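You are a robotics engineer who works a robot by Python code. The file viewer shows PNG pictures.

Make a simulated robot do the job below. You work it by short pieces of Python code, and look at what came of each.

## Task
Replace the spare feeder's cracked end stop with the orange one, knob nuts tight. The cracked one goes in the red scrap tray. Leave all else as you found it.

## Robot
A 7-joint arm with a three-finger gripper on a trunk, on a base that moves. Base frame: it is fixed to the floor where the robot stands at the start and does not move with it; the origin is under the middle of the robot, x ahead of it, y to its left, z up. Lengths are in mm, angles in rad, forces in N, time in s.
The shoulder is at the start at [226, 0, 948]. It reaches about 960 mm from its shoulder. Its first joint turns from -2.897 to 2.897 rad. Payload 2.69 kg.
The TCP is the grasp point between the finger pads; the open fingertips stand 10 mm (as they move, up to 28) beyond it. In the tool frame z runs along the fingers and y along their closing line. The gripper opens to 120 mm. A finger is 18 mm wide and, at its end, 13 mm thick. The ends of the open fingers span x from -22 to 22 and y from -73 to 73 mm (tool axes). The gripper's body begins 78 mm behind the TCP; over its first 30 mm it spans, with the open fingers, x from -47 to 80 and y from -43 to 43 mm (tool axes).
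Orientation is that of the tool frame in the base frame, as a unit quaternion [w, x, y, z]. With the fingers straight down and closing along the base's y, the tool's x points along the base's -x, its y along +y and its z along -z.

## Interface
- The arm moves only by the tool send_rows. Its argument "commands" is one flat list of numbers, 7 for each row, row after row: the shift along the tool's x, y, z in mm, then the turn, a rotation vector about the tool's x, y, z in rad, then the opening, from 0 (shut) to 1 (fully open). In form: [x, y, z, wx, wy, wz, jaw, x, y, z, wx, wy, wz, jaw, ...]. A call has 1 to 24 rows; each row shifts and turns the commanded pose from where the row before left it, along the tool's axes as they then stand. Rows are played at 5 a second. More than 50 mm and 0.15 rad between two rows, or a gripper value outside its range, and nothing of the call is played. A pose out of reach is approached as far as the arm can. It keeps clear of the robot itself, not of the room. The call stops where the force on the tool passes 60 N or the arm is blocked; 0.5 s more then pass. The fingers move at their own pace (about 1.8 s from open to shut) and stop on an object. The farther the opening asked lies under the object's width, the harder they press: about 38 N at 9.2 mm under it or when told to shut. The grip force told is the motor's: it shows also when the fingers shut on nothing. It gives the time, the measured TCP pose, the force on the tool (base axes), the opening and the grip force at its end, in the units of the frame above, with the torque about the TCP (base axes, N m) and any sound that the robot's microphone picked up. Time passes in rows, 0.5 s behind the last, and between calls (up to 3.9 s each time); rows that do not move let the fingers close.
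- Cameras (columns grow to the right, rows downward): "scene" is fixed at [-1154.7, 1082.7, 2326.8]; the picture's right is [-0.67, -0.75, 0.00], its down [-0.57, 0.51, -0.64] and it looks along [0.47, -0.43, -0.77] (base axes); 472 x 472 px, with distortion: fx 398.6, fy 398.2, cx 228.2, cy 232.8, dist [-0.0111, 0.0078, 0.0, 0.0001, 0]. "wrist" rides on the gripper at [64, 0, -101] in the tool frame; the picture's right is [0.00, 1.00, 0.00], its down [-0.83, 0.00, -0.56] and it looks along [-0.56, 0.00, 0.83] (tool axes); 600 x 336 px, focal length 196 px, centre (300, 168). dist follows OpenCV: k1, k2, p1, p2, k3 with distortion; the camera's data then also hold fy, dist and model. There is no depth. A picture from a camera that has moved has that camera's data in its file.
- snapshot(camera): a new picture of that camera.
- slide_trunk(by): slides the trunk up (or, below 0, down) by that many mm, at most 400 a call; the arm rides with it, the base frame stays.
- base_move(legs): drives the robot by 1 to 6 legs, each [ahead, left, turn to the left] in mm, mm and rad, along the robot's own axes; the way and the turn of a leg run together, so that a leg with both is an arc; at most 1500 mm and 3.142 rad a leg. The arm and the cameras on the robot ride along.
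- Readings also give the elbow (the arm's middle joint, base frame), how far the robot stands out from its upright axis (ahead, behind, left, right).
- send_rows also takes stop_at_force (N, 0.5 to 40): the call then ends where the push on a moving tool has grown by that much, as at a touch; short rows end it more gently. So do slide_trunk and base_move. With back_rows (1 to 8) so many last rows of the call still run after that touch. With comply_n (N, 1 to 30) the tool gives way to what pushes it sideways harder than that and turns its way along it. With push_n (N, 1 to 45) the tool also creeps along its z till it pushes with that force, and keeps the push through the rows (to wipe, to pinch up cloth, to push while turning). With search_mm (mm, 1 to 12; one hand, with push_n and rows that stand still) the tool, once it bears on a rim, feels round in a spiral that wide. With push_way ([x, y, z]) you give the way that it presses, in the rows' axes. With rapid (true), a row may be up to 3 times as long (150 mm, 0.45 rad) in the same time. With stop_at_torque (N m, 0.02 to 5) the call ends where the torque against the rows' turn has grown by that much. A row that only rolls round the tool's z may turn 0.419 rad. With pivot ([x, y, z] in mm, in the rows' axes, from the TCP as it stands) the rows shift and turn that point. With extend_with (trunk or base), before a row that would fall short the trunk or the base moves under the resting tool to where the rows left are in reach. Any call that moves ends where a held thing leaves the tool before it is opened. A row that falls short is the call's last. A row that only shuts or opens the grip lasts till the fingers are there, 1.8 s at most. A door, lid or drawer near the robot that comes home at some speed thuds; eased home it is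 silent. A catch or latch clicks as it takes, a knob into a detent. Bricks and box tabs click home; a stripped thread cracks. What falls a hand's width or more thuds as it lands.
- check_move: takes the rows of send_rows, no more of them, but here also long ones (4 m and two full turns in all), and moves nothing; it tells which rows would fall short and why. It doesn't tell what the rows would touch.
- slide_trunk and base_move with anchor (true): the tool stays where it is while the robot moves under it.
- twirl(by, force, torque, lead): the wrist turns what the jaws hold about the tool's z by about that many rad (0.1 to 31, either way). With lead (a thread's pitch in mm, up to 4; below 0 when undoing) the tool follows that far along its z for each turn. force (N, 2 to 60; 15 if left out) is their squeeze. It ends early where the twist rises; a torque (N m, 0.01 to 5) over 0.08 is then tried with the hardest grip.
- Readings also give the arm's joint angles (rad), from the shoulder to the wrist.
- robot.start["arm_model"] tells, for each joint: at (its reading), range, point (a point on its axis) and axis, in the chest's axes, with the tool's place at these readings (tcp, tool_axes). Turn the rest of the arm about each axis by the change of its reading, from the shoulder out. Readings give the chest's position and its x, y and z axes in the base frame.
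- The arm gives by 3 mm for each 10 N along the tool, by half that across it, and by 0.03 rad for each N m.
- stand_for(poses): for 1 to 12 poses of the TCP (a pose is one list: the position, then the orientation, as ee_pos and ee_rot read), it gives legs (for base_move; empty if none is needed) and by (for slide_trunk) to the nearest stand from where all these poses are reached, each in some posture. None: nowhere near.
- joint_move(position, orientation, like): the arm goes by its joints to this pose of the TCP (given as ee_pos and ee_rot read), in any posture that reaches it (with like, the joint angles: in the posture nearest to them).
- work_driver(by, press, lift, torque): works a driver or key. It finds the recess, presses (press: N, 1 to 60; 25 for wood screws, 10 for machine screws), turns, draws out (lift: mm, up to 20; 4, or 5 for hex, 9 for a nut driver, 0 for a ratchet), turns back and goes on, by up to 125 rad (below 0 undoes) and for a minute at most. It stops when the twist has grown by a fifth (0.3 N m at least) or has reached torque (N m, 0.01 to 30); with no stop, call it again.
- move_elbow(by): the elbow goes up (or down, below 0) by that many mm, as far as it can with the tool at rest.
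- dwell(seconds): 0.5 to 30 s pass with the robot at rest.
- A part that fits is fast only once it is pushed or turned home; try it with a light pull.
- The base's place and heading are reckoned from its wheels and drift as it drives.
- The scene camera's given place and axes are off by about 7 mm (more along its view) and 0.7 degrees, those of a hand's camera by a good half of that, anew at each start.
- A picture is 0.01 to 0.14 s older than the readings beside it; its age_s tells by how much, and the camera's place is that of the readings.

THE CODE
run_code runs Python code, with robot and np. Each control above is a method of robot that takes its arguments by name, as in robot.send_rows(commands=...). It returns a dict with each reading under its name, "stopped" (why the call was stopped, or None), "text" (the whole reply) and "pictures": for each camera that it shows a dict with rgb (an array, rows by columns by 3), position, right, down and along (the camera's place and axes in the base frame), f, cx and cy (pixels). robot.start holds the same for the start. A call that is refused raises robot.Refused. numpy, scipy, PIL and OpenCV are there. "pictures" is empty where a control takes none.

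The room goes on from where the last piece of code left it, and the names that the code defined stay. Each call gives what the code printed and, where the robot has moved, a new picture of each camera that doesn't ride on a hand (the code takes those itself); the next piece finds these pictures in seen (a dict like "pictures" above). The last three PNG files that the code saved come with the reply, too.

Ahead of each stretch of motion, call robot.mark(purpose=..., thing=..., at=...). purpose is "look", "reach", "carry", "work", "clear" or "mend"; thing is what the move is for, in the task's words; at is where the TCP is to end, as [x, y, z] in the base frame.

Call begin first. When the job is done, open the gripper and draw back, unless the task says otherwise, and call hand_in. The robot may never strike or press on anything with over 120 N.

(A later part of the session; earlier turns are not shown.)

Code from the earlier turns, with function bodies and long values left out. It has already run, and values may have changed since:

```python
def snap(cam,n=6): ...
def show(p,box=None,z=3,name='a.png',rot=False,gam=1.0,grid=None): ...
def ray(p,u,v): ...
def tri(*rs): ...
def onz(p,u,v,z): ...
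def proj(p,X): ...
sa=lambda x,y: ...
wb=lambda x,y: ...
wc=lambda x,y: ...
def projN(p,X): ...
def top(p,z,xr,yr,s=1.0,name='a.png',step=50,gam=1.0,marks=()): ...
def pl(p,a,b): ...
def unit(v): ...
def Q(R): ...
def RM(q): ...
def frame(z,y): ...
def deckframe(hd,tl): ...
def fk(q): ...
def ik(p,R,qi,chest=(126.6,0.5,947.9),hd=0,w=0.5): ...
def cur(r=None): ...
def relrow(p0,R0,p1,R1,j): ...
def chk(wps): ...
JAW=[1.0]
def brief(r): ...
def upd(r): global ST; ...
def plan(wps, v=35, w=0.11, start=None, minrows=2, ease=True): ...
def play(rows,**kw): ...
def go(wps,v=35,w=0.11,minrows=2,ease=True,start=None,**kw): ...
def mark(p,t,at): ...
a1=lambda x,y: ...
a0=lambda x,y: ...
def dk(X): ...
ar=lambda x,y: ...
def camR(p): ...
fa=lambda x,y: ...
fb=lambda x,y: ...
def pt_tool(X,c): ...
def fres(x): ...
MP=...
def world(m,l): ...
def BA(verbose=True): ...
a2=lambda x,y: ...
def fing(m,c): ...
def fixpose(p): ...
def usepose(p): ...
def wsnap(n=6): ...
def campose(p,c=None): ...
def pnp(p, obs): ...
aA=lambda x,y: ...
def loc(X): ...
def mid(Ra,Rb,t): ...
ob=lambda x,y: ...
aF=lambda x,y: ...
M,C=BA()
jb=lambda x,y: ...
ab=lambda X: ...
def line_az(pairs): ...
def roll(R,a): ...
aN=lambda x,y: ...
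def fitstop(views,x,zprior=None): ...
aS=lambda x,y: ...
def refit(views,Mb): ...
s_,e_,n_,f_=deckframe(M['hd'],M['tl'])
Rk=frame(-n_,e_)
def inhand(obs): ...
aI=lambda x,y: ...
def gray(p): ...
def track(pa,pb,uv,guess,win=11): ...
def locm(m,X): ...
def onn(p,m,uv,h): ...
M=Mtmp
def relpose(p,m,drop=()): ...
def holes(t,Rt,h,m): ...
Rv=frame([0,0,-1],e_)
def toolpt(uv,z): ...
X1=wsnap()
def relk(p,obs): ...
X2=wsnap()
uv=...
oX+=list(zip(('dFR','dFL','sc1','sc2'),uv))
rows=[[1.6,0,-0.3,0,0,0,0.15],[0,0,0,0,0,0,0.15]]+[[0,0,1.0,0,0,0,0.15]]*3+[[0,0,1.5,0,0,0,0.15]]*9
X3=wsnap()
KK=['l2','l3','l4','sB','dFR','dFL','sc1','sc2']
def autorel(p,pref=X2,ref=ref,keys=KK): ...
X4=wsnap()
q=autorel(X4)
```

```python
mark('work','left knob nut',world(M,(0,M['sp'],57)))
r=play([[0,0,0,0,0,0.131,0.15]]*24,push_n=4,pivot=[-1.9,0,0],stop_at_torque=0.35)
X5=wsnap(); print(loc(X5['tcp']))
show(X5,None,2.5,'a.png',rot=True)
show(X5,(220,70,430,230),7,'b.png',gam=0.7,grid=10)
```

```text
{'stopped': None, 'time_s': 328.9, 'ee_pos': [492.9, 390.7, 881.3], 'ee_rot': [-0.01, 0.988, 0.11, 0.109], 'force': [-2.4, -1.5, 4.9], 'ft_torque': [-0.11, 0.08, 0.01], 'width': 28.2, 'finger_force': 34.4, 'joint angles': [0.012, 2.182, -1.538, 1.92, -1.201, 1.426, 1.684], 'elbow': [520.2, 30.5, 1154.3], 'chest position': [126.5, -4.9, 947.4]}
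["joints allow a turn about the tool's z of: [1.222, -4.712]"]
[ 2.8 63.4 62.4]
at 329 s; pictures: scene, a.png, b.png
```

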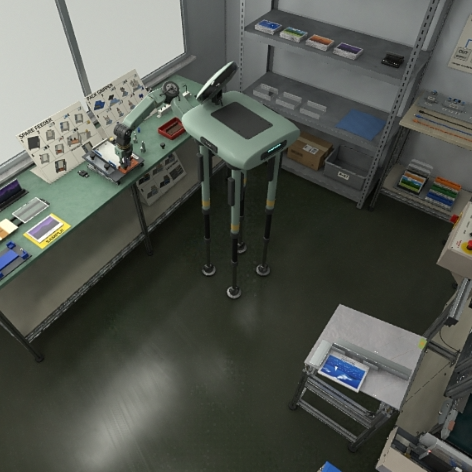

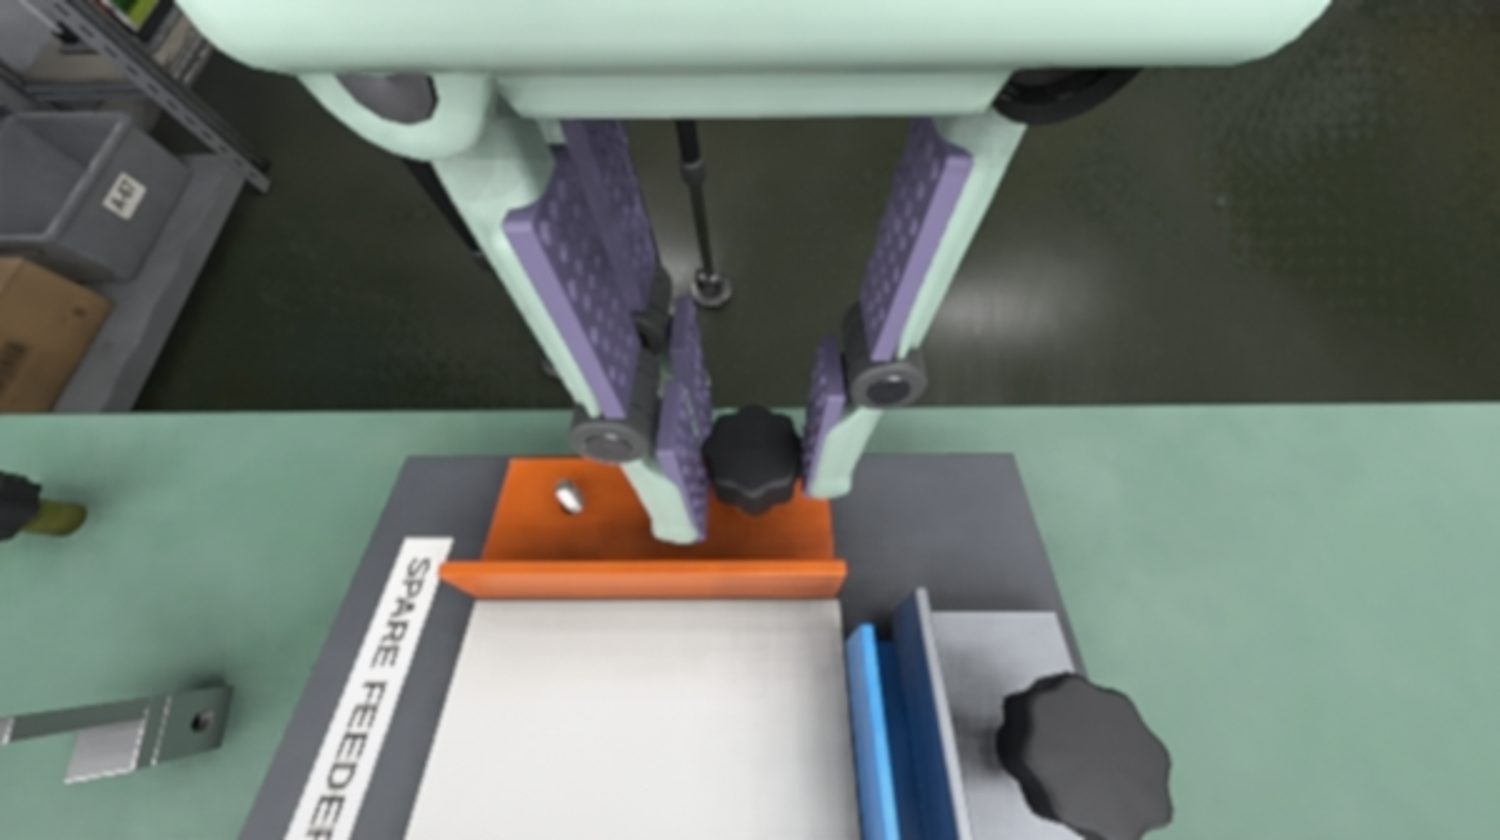

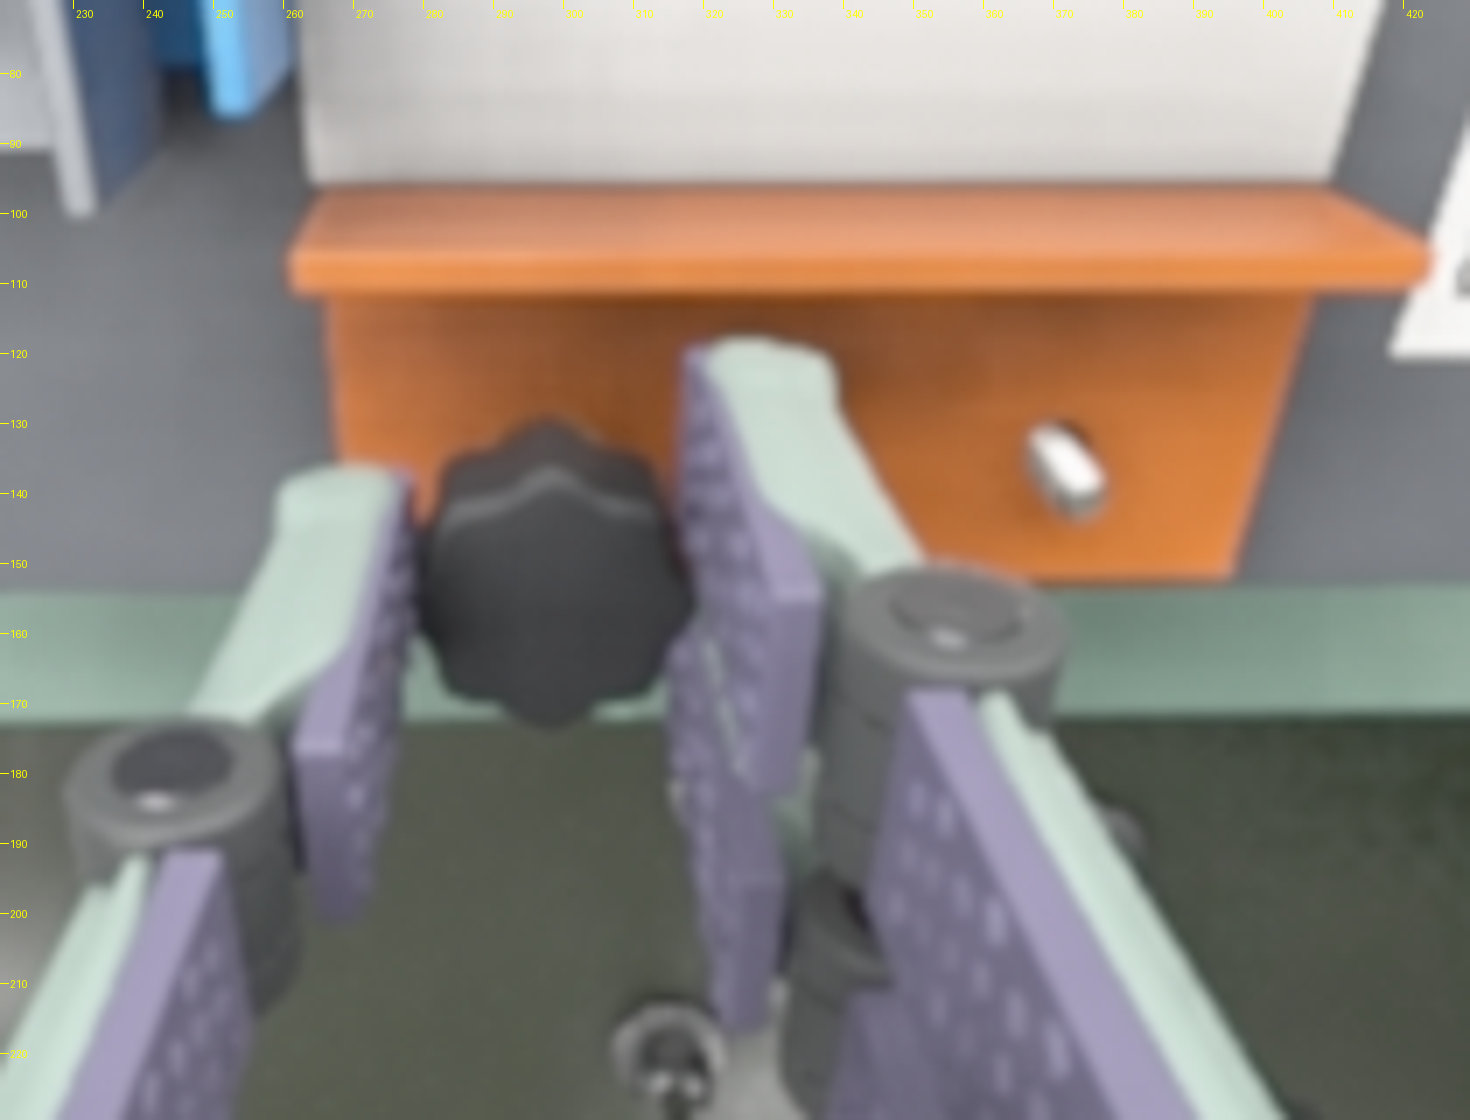

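```python
r=play([[0,0,0,0,0,0,36/120],[-2.2,0,-0.3,0,0,0,36/120]])
X6=wsnap(3); print(loc(X6['tcp'])); show(X6,(220,70,430,230),5,'c.png',gam=0.7,grid=10)
l=loc(X6['tcp'])
assert abs(l[0])<2 and abs(l[1]-62.3)<2 and 59.5<l[2]<63.5
r=robot.twirl(by=31,force=20,torque=0.8,lead=1.0); upd(r); JAW[0]=r['width']/120
X7=wsnap(); print(loc(X7['tcp']))
show(X7,None,2.5,'a.png',rot=True)
show(X7,(220,70,430,230),7,'b.png',gam=0.7,grid=10)
```

```text
{'stopped': None, 'time_s': 330.2, 'ee_pos': [491.6, 389.8, 881.0], 'ee_rot': [-0.01, 0.988, 0.108, 0.108], 'force': [-0.1, -0.5, -0.3], 'ft_torque': [0.03, 0.02, 0.01], 'width': 35.7, 'finger_force': 0.0, 'joint angles': [0.012, 2.166, -1.525, 1.925, -1.215, 1.438, 1.698], 'elbow': [524.8, 32.3, 1147.2], 'chest position': [126.9, -4.7, 947.3]}
["joints allow a turn about the tool's z of: [1.222, -4.712]"]
[ 1.9 62.9 60.4]
{'stopped': None, 'time_s': 399.2, 'ee_pos': [492.3, 390.7, 877.6], 'ee_rot': [-0.055, 0.941, -0.319, 0.095], 'force': [-0.1, 0.7, -0.6], 'ft_torque': [-0.03, -0.01, 0.01], 'width': 41.4, 'finger_force': 0.1, 'joint angles': [0.009, 2.157, -1.532, 1.927, -1.223, 1.435, 2.576], 'elbow': [526.0, 34.4, 1145.4], 'chest position': [126.8, -4.7, 947.5]}
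['mean force: [-0.16, -0.21, 0.03]', 'fingers rolled: 19.722', 'strokes: 7']
[ 2.1 61.4 57.4]
at 399 s; pictures: scene, c.png, a.png, b.png
```

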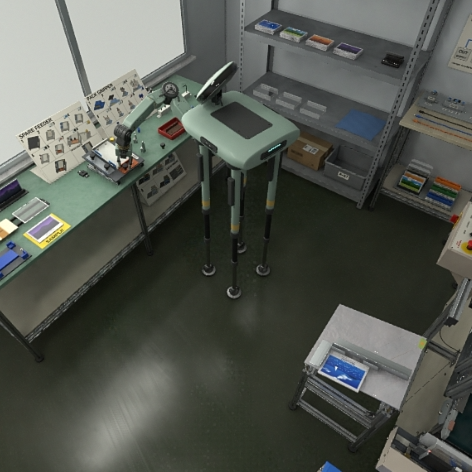

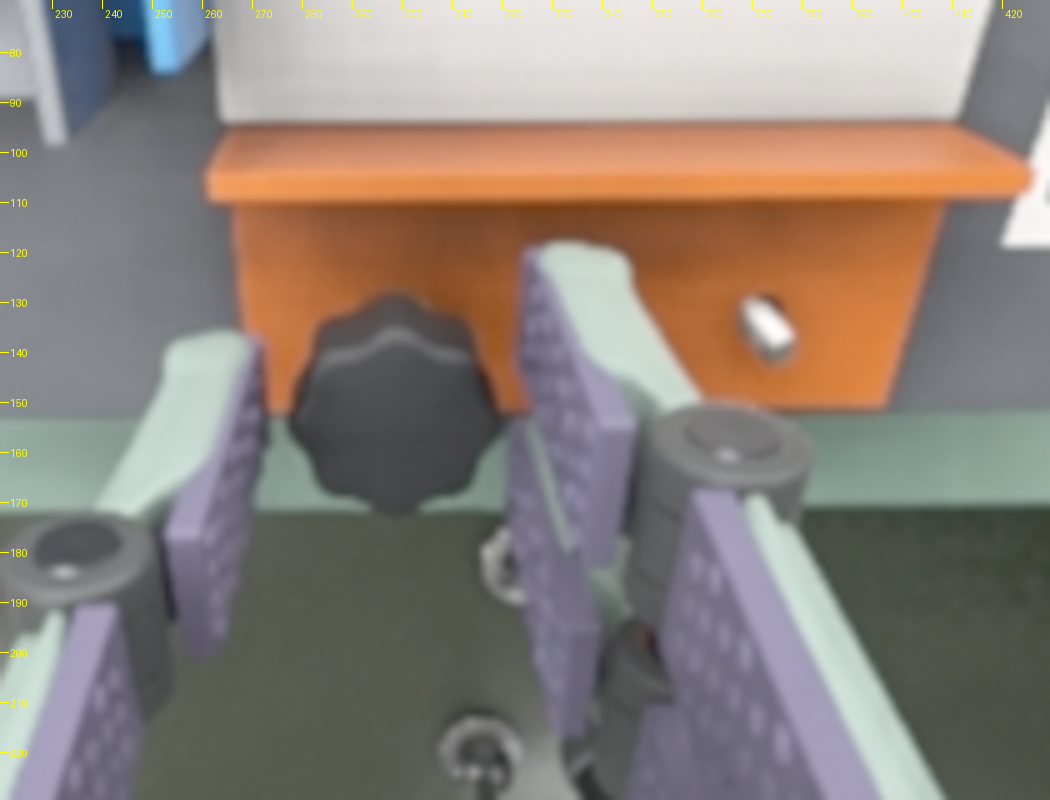

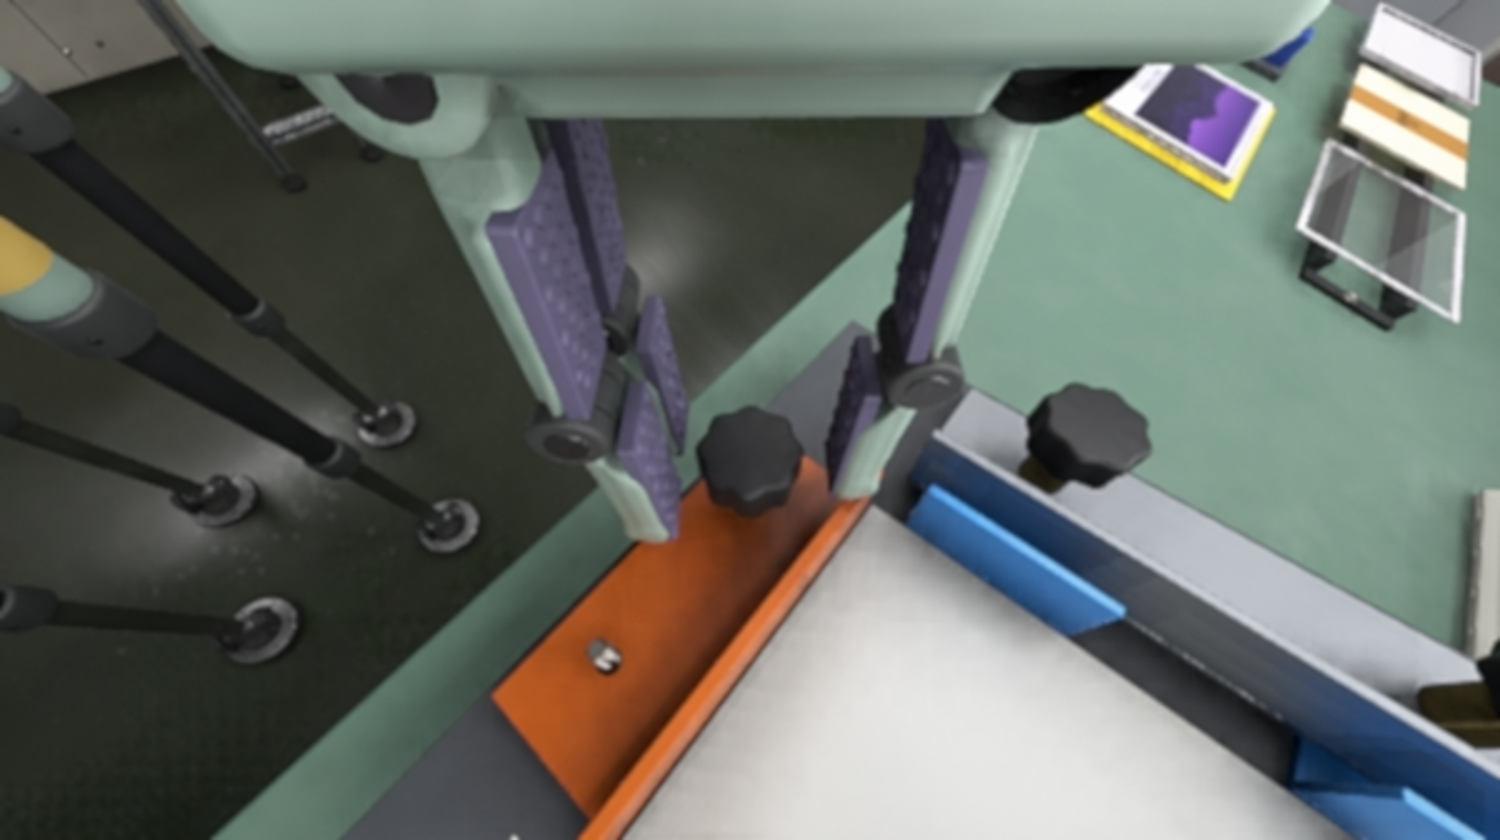

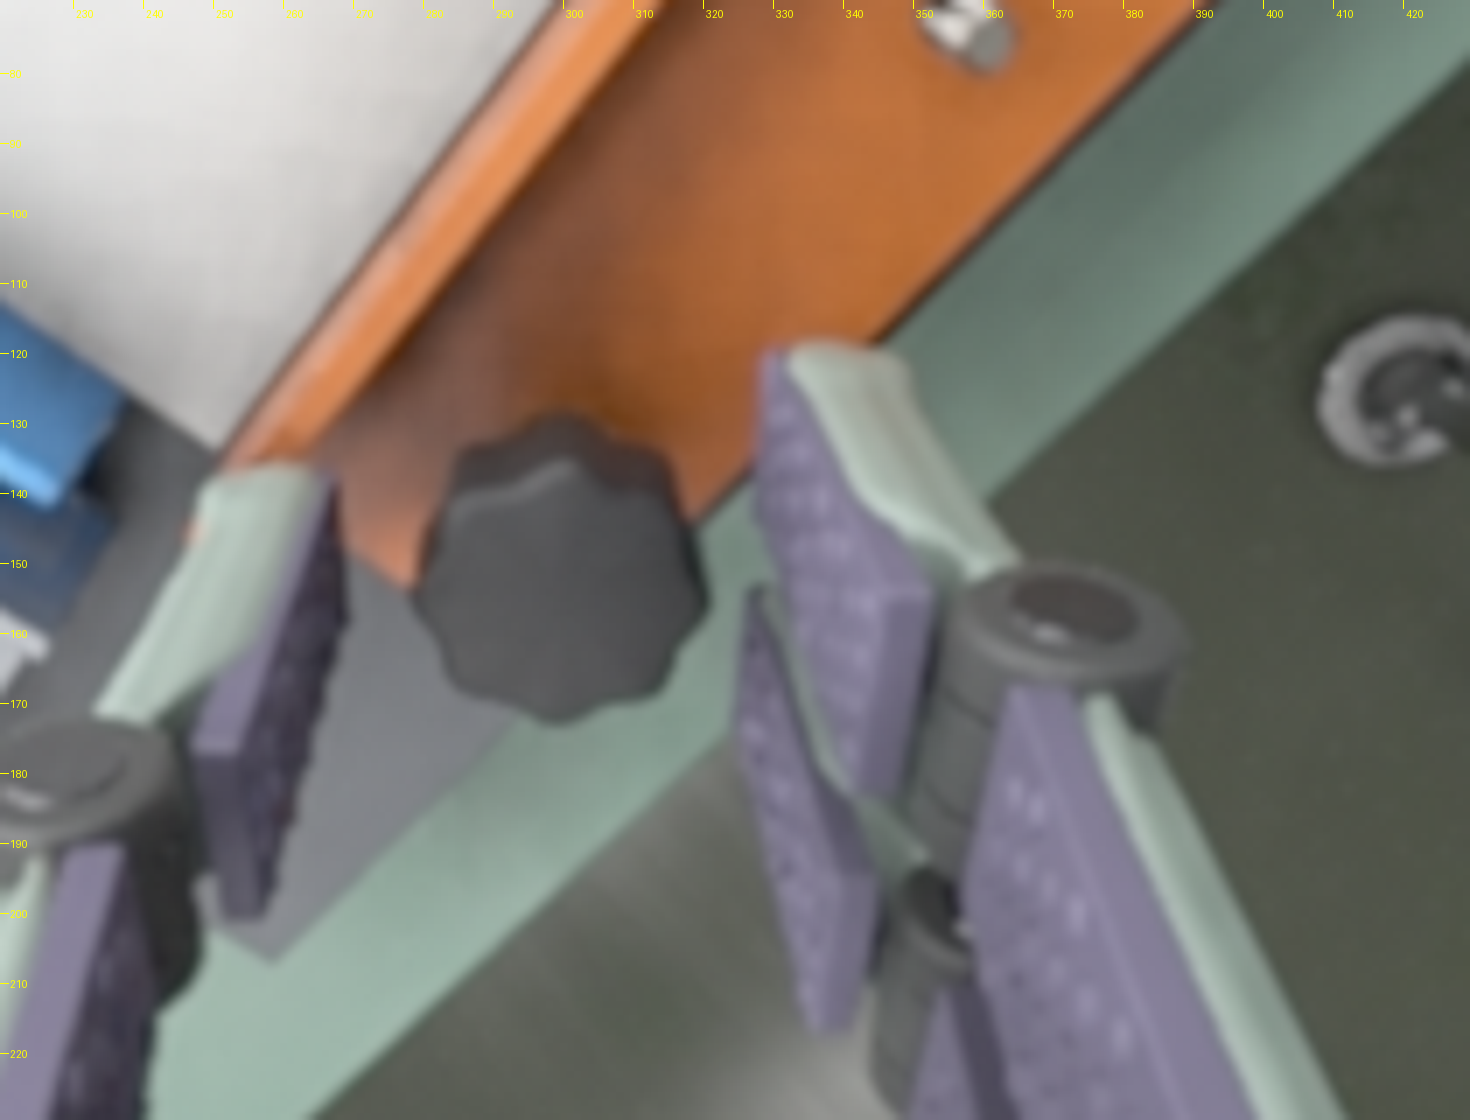

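```python
r=robot.twirl(by=12.5,force=20,torque=0.8,lead=1.0); upd(r); JAW[0]=r['width']/120
X8=wsnap(); print(loc(X8['tcp']))
show(X8,None,2.5,'a.png',rot=True)
show(X8,(220,70,430,230),7,'b.png',gam=0.7,grid=10)
```

```text
{'stopped': 'the twist at the wrist rose to the torque asked for', 'time_s': 431.7, 'ee_pos': [491.4, 390.4, 878.1], 'ee_rot': [0.09, 0.43, 0.896, 0.064], 'force': [0.6, 1.2, 0.8], 'ft_torque': [0.0, 0.01, 0.0], 'width': 41.4, 'finger_force': 0.0, 'joint angles': [-0.021, 1.957, -1.401, 1.929, -1.368, 1.641, -0.265], 'elbow': [557.0, 39.9, 1086.6], 'chest position': [126.8, -4.7, 947.5]}
['mean force: [-0.14, 0.23, -0.03]', 'fingers rolled: 3.176', 'strokes: 4', 'stopped: the twist at the wrist rose to the torque asked for']
[-0.5 63.7 58.5]
at 432 s; pictures: scene, a.png, b.png
```

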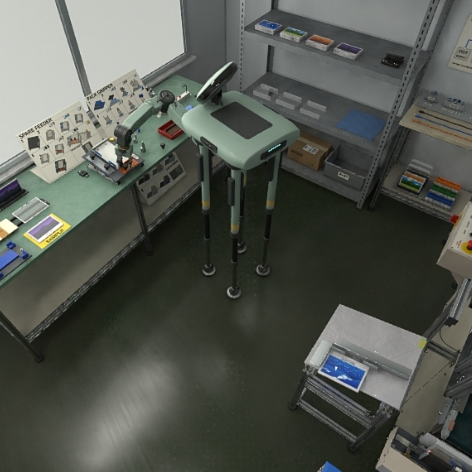

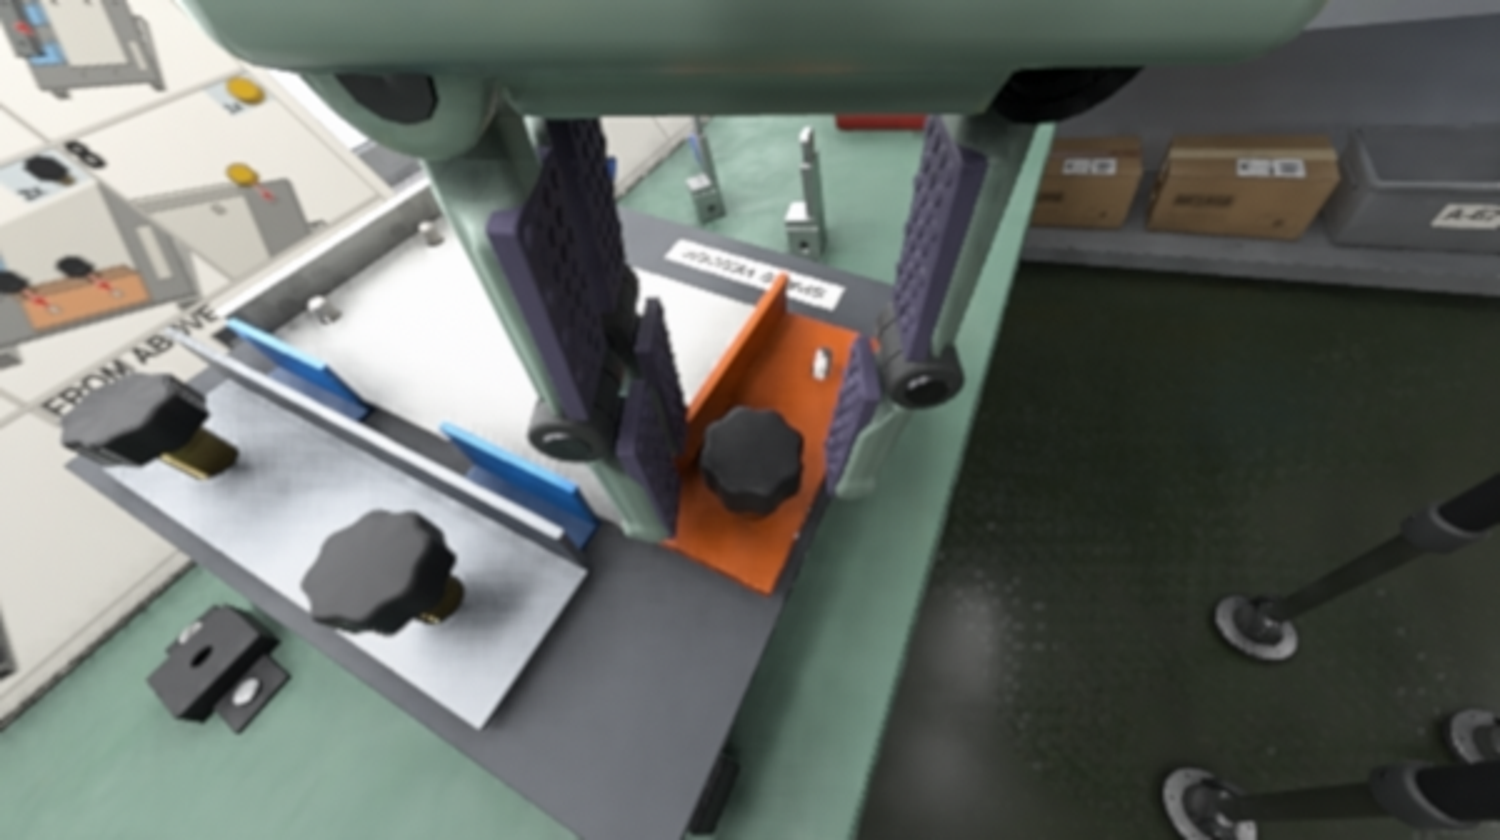

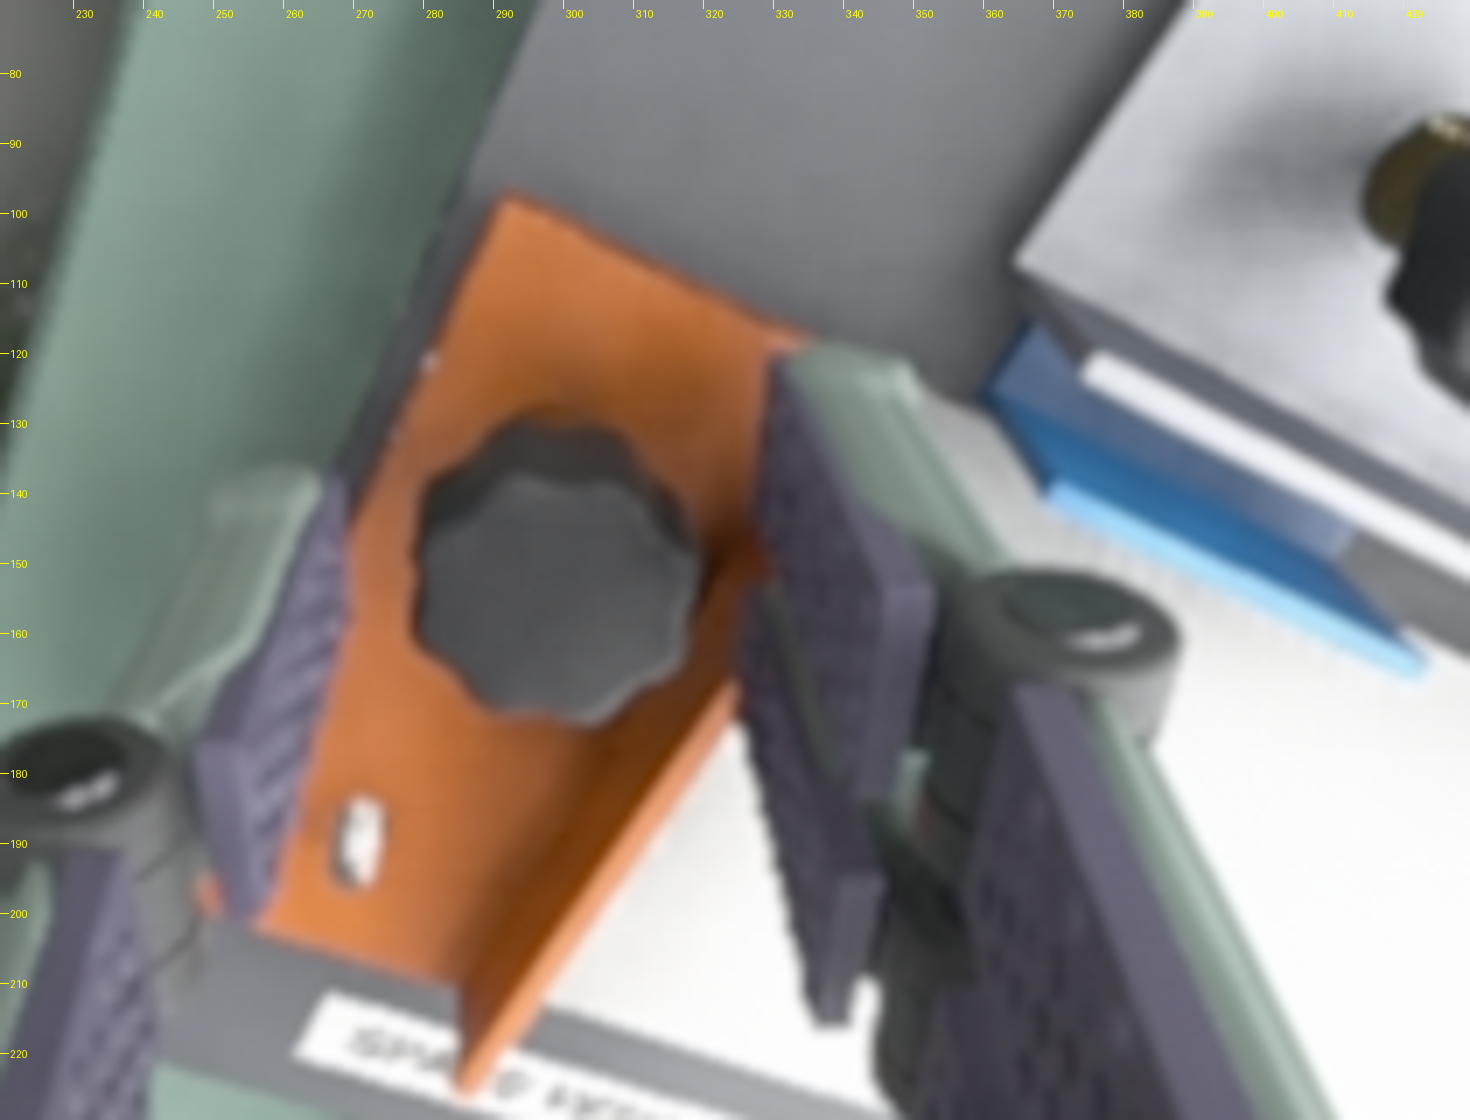

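```python
JAW[0]=42/120
p,R=X8['tcp'],X8['R']
pB=np.array([567.8,95.1,830.0])
mark('clear','left knob nut',p+28*n_)
rows=plan([(p+28*n_,R,None)],v=14,start=(p,R),ease=False)
mark('reach','right knob nut',pB)
rows+=plan([(p+50*n_-70*e_,mid(R,Rv,.3),44),(pB+[-12,40,80],mid(R,Rv,.92),44),(pB+[0,0,48],Rv,44),(pB+[0,0,24],Rv,44)],v=36,w=0.135,start=(p+28*n_,R))
print(len(rows), robot.check_move(commands=sum(rows,[]))['text'])
r=play(rows)
Y1=wsnap(); print(Y1['tcp'])
show(Y1,None,2.5,'a.png',rot=True)
show(Y1,(255,100,345,180),14,'b.png',gam=0.6,grid=10)
```

```text
14 every row is in reach
{'stopped': None, 'time_s': 434.9, 'ee_pos': [568.3, 93.5, 856.5], 'ee_rot': [-0.001, -0.113, 0.994, 0.001], 'force': [-0.5, 0.2, 0.6], 'ft_torque': [-0.01, 0.0, -0.02], 'width': 43.8, 'finger_force': 0.1, 'joint angles': [0.881, 1.777, -1.243, 2.222, -1.204, 1.696, -1.965], 'elbow': [478.1, -249.9, 1032.0], 'chest position': [126.9, -5.0, 947.7]}
["joints allow a turn about the tool's z of: [5.061, -1.047]"]
[566.6  94.7 853.8]
at 435 s; pictures: scene, a.png, b.png
```

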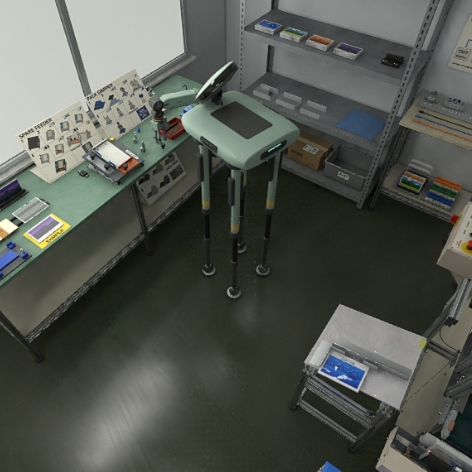

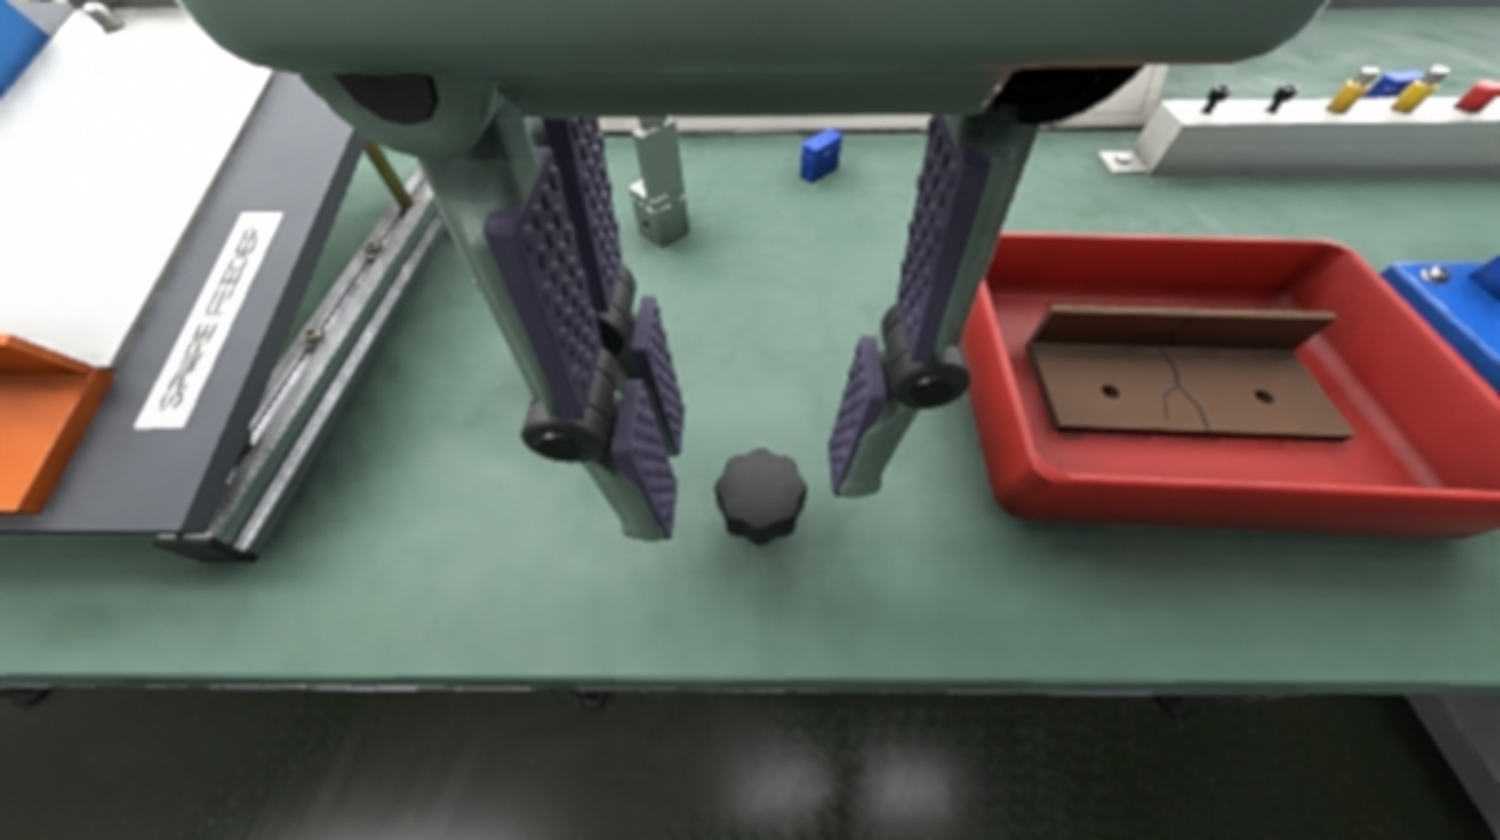

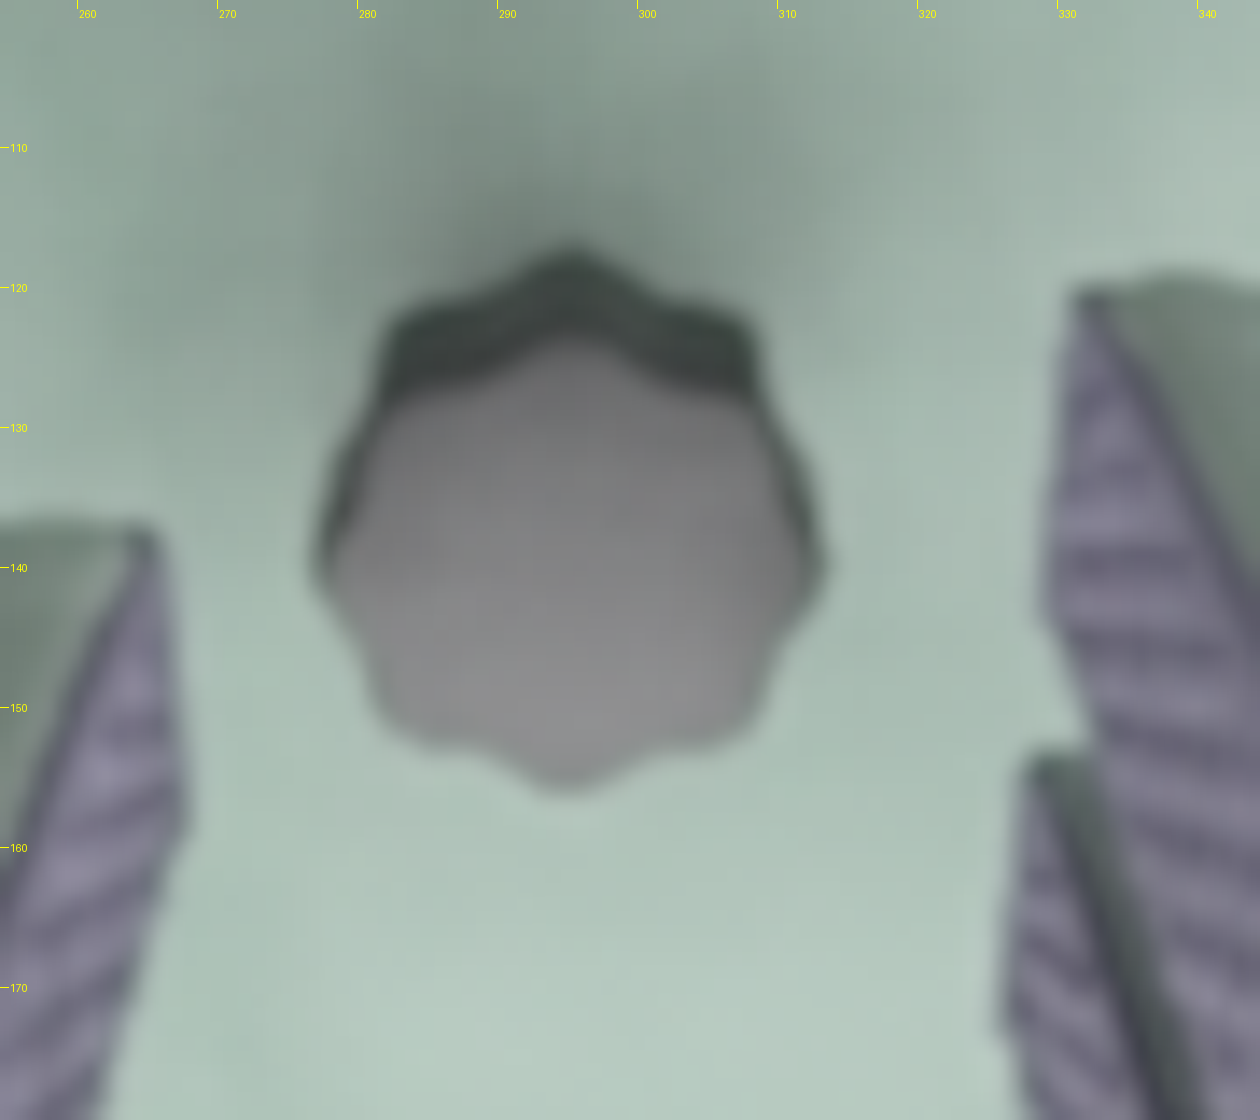

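```python
X,t=toolpt((255+567/14,100+575/14),41.2); print(X,37.3*t/196.2)
d=X-[0,0,16.3]
rows=[list(map(float,[d[0]*a,d[1]*a,d[2]*b,0,0,0,j/120])) for a,b,j in [(.5,.2,42),(.5,.35,40),(0,.3,38),(0,.15,37)]]
r=play(rows)
Y2=wsnap(); print(Y2['tcp'],(pt_tool([0,0,16.3],C)-[255,110])*14)
show(Y2,(255,110,345,190),14,'b.png',gam=0.6,grid=10)
```

```text
[-0.7 -2.2 41.2] 29.66868535865345
{'stopped': None, 'time_s': 436.1, 'ee_pos': [569.2, 91.1, 829.8], 'ee_rot': [-0.001, -0.113, 0.994, 0.001], 'force': [0.0, 0.1, 0.1], 'ft_torque': [-0.01, -0.02, -0.02], 'width': 37.8, 'finger_force': 0.1, 'joint angles': [0.892, 1.745, -1.297, 2.25, -1.262, 1.669, -1.967], 'elbow': [477.0, -256.8, 1019.4], 'chest position': [126.9, -5.0, 947.7]}
["joints allow a turn about the tool's z of: [5.061, -1.047]"]
[568.6  92.  829.3] [606.9 648.1]
at 436 s; pictures: scene, b.png
```

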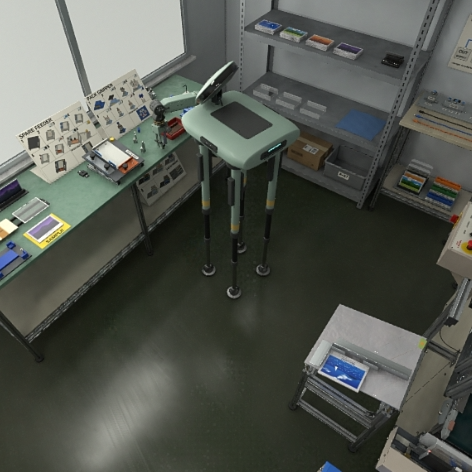

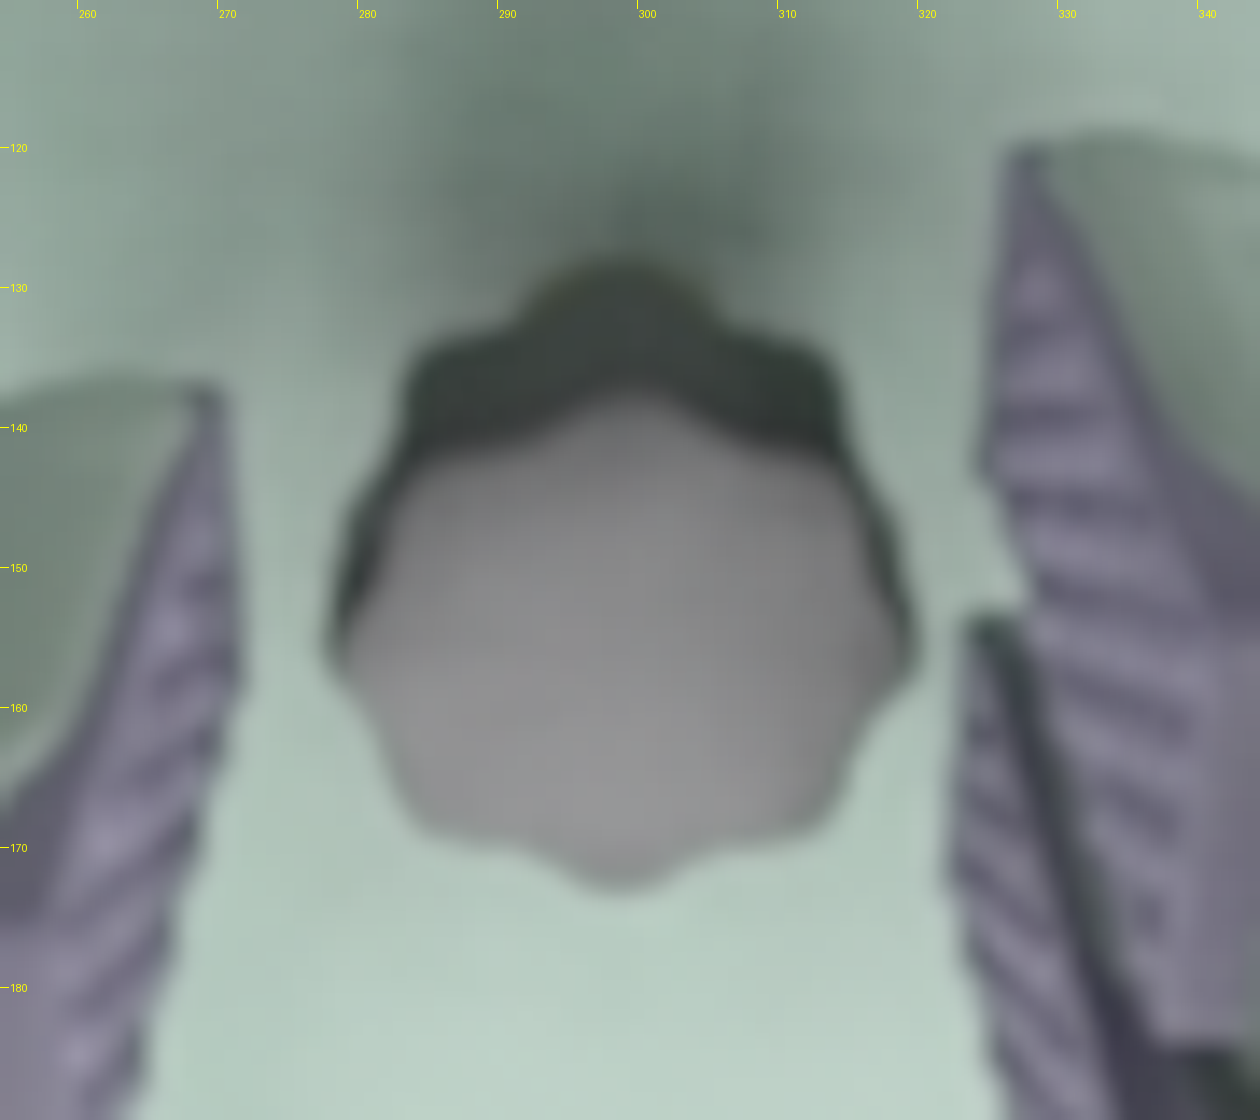

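```python
r=play([[-0.8,0.8,0,0,0,0,35/120],[0,0,0,0,0,0,0.15],[0,0,0,0,0,0,0.15]])
assert 25<r['width']<31
Y3=wsnap(3)
overB=world(M,(-0.3,0,77))
mark('carry','right knob nut',world(M,(0,0,62)))
p,R=Y3['tcp'],Y3['R']
rows=plan([(p+[0,0,35],R,None),(p+[-20,45,80],R,None),(overB+24*n_-55*e_,Rk,None),(overB+13*n_,Rk,None),(overB,Rk,None)],v=32,start=(p,R))
print(len(rows), robot.check_move(commands=sum(rows,[]))['text'])
r=play(rows)
Y4=wsnap(); print(loc(Y4['tcp']))
show(Y4,None,2.5,'a.png',rot=True)
show(Y4,(220,70,430,230),7,'b.png',gam=0.7,grid=10)
show(Y4,(270,110,330,180),16,'c.png',gam=0.6,grid=10)
```

```text
{'stopped': None, 'time_s': 437.4, 'ee_pos': [569.2, 92.7, 830.2], 'ee_rot': [0.002, -0.114, 0.994, -0.001], 'force': [-0.2, 0.5, 0.4], 'ft_torque': [-0.02, 0.02, 0.01], 'width': 27.9, 'finger_force': 34.4, 'joint angles': [0.887, 1.747, -1.299, 2.248, -1.265, 1.669, -1.963], 'elbow': [477.2, -253.6, 1019.8], 'chest position': [126.9, -5.0, 947.7]}
['mean force: [-0.15, -0.03, 0.19]', "joints allow a turn about the tool's z of: [5.061, -1.047]"]
12 every row is in reach
{'stopped': None, 'time_s': 440.2, 'ee_pos': [501.1, 331.2, 894.4], 'ee_rot': [0.11, -0.11, 0.988, 0.011], 'force': [0.2, 0.5, -0.2], 'ft_torque': [0.05, 0.0, -0.02], 'width': 27.9, 'finger_force': 34.6, 'joint angles': [0.157, 1.916, -1.278, 2.058, -1.346, 1.693, -1.408], 'elbow': [564.4, -21.6, 1077.0], 'chest position': [126.1, -3.6, 948.2]}
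["joints allow a turn about the tool's z of: [4.363, -1.571]"]
[-1.6  3.3 75.9]
at 440 s; pictures: scene, a.png, b.png, c.png
```

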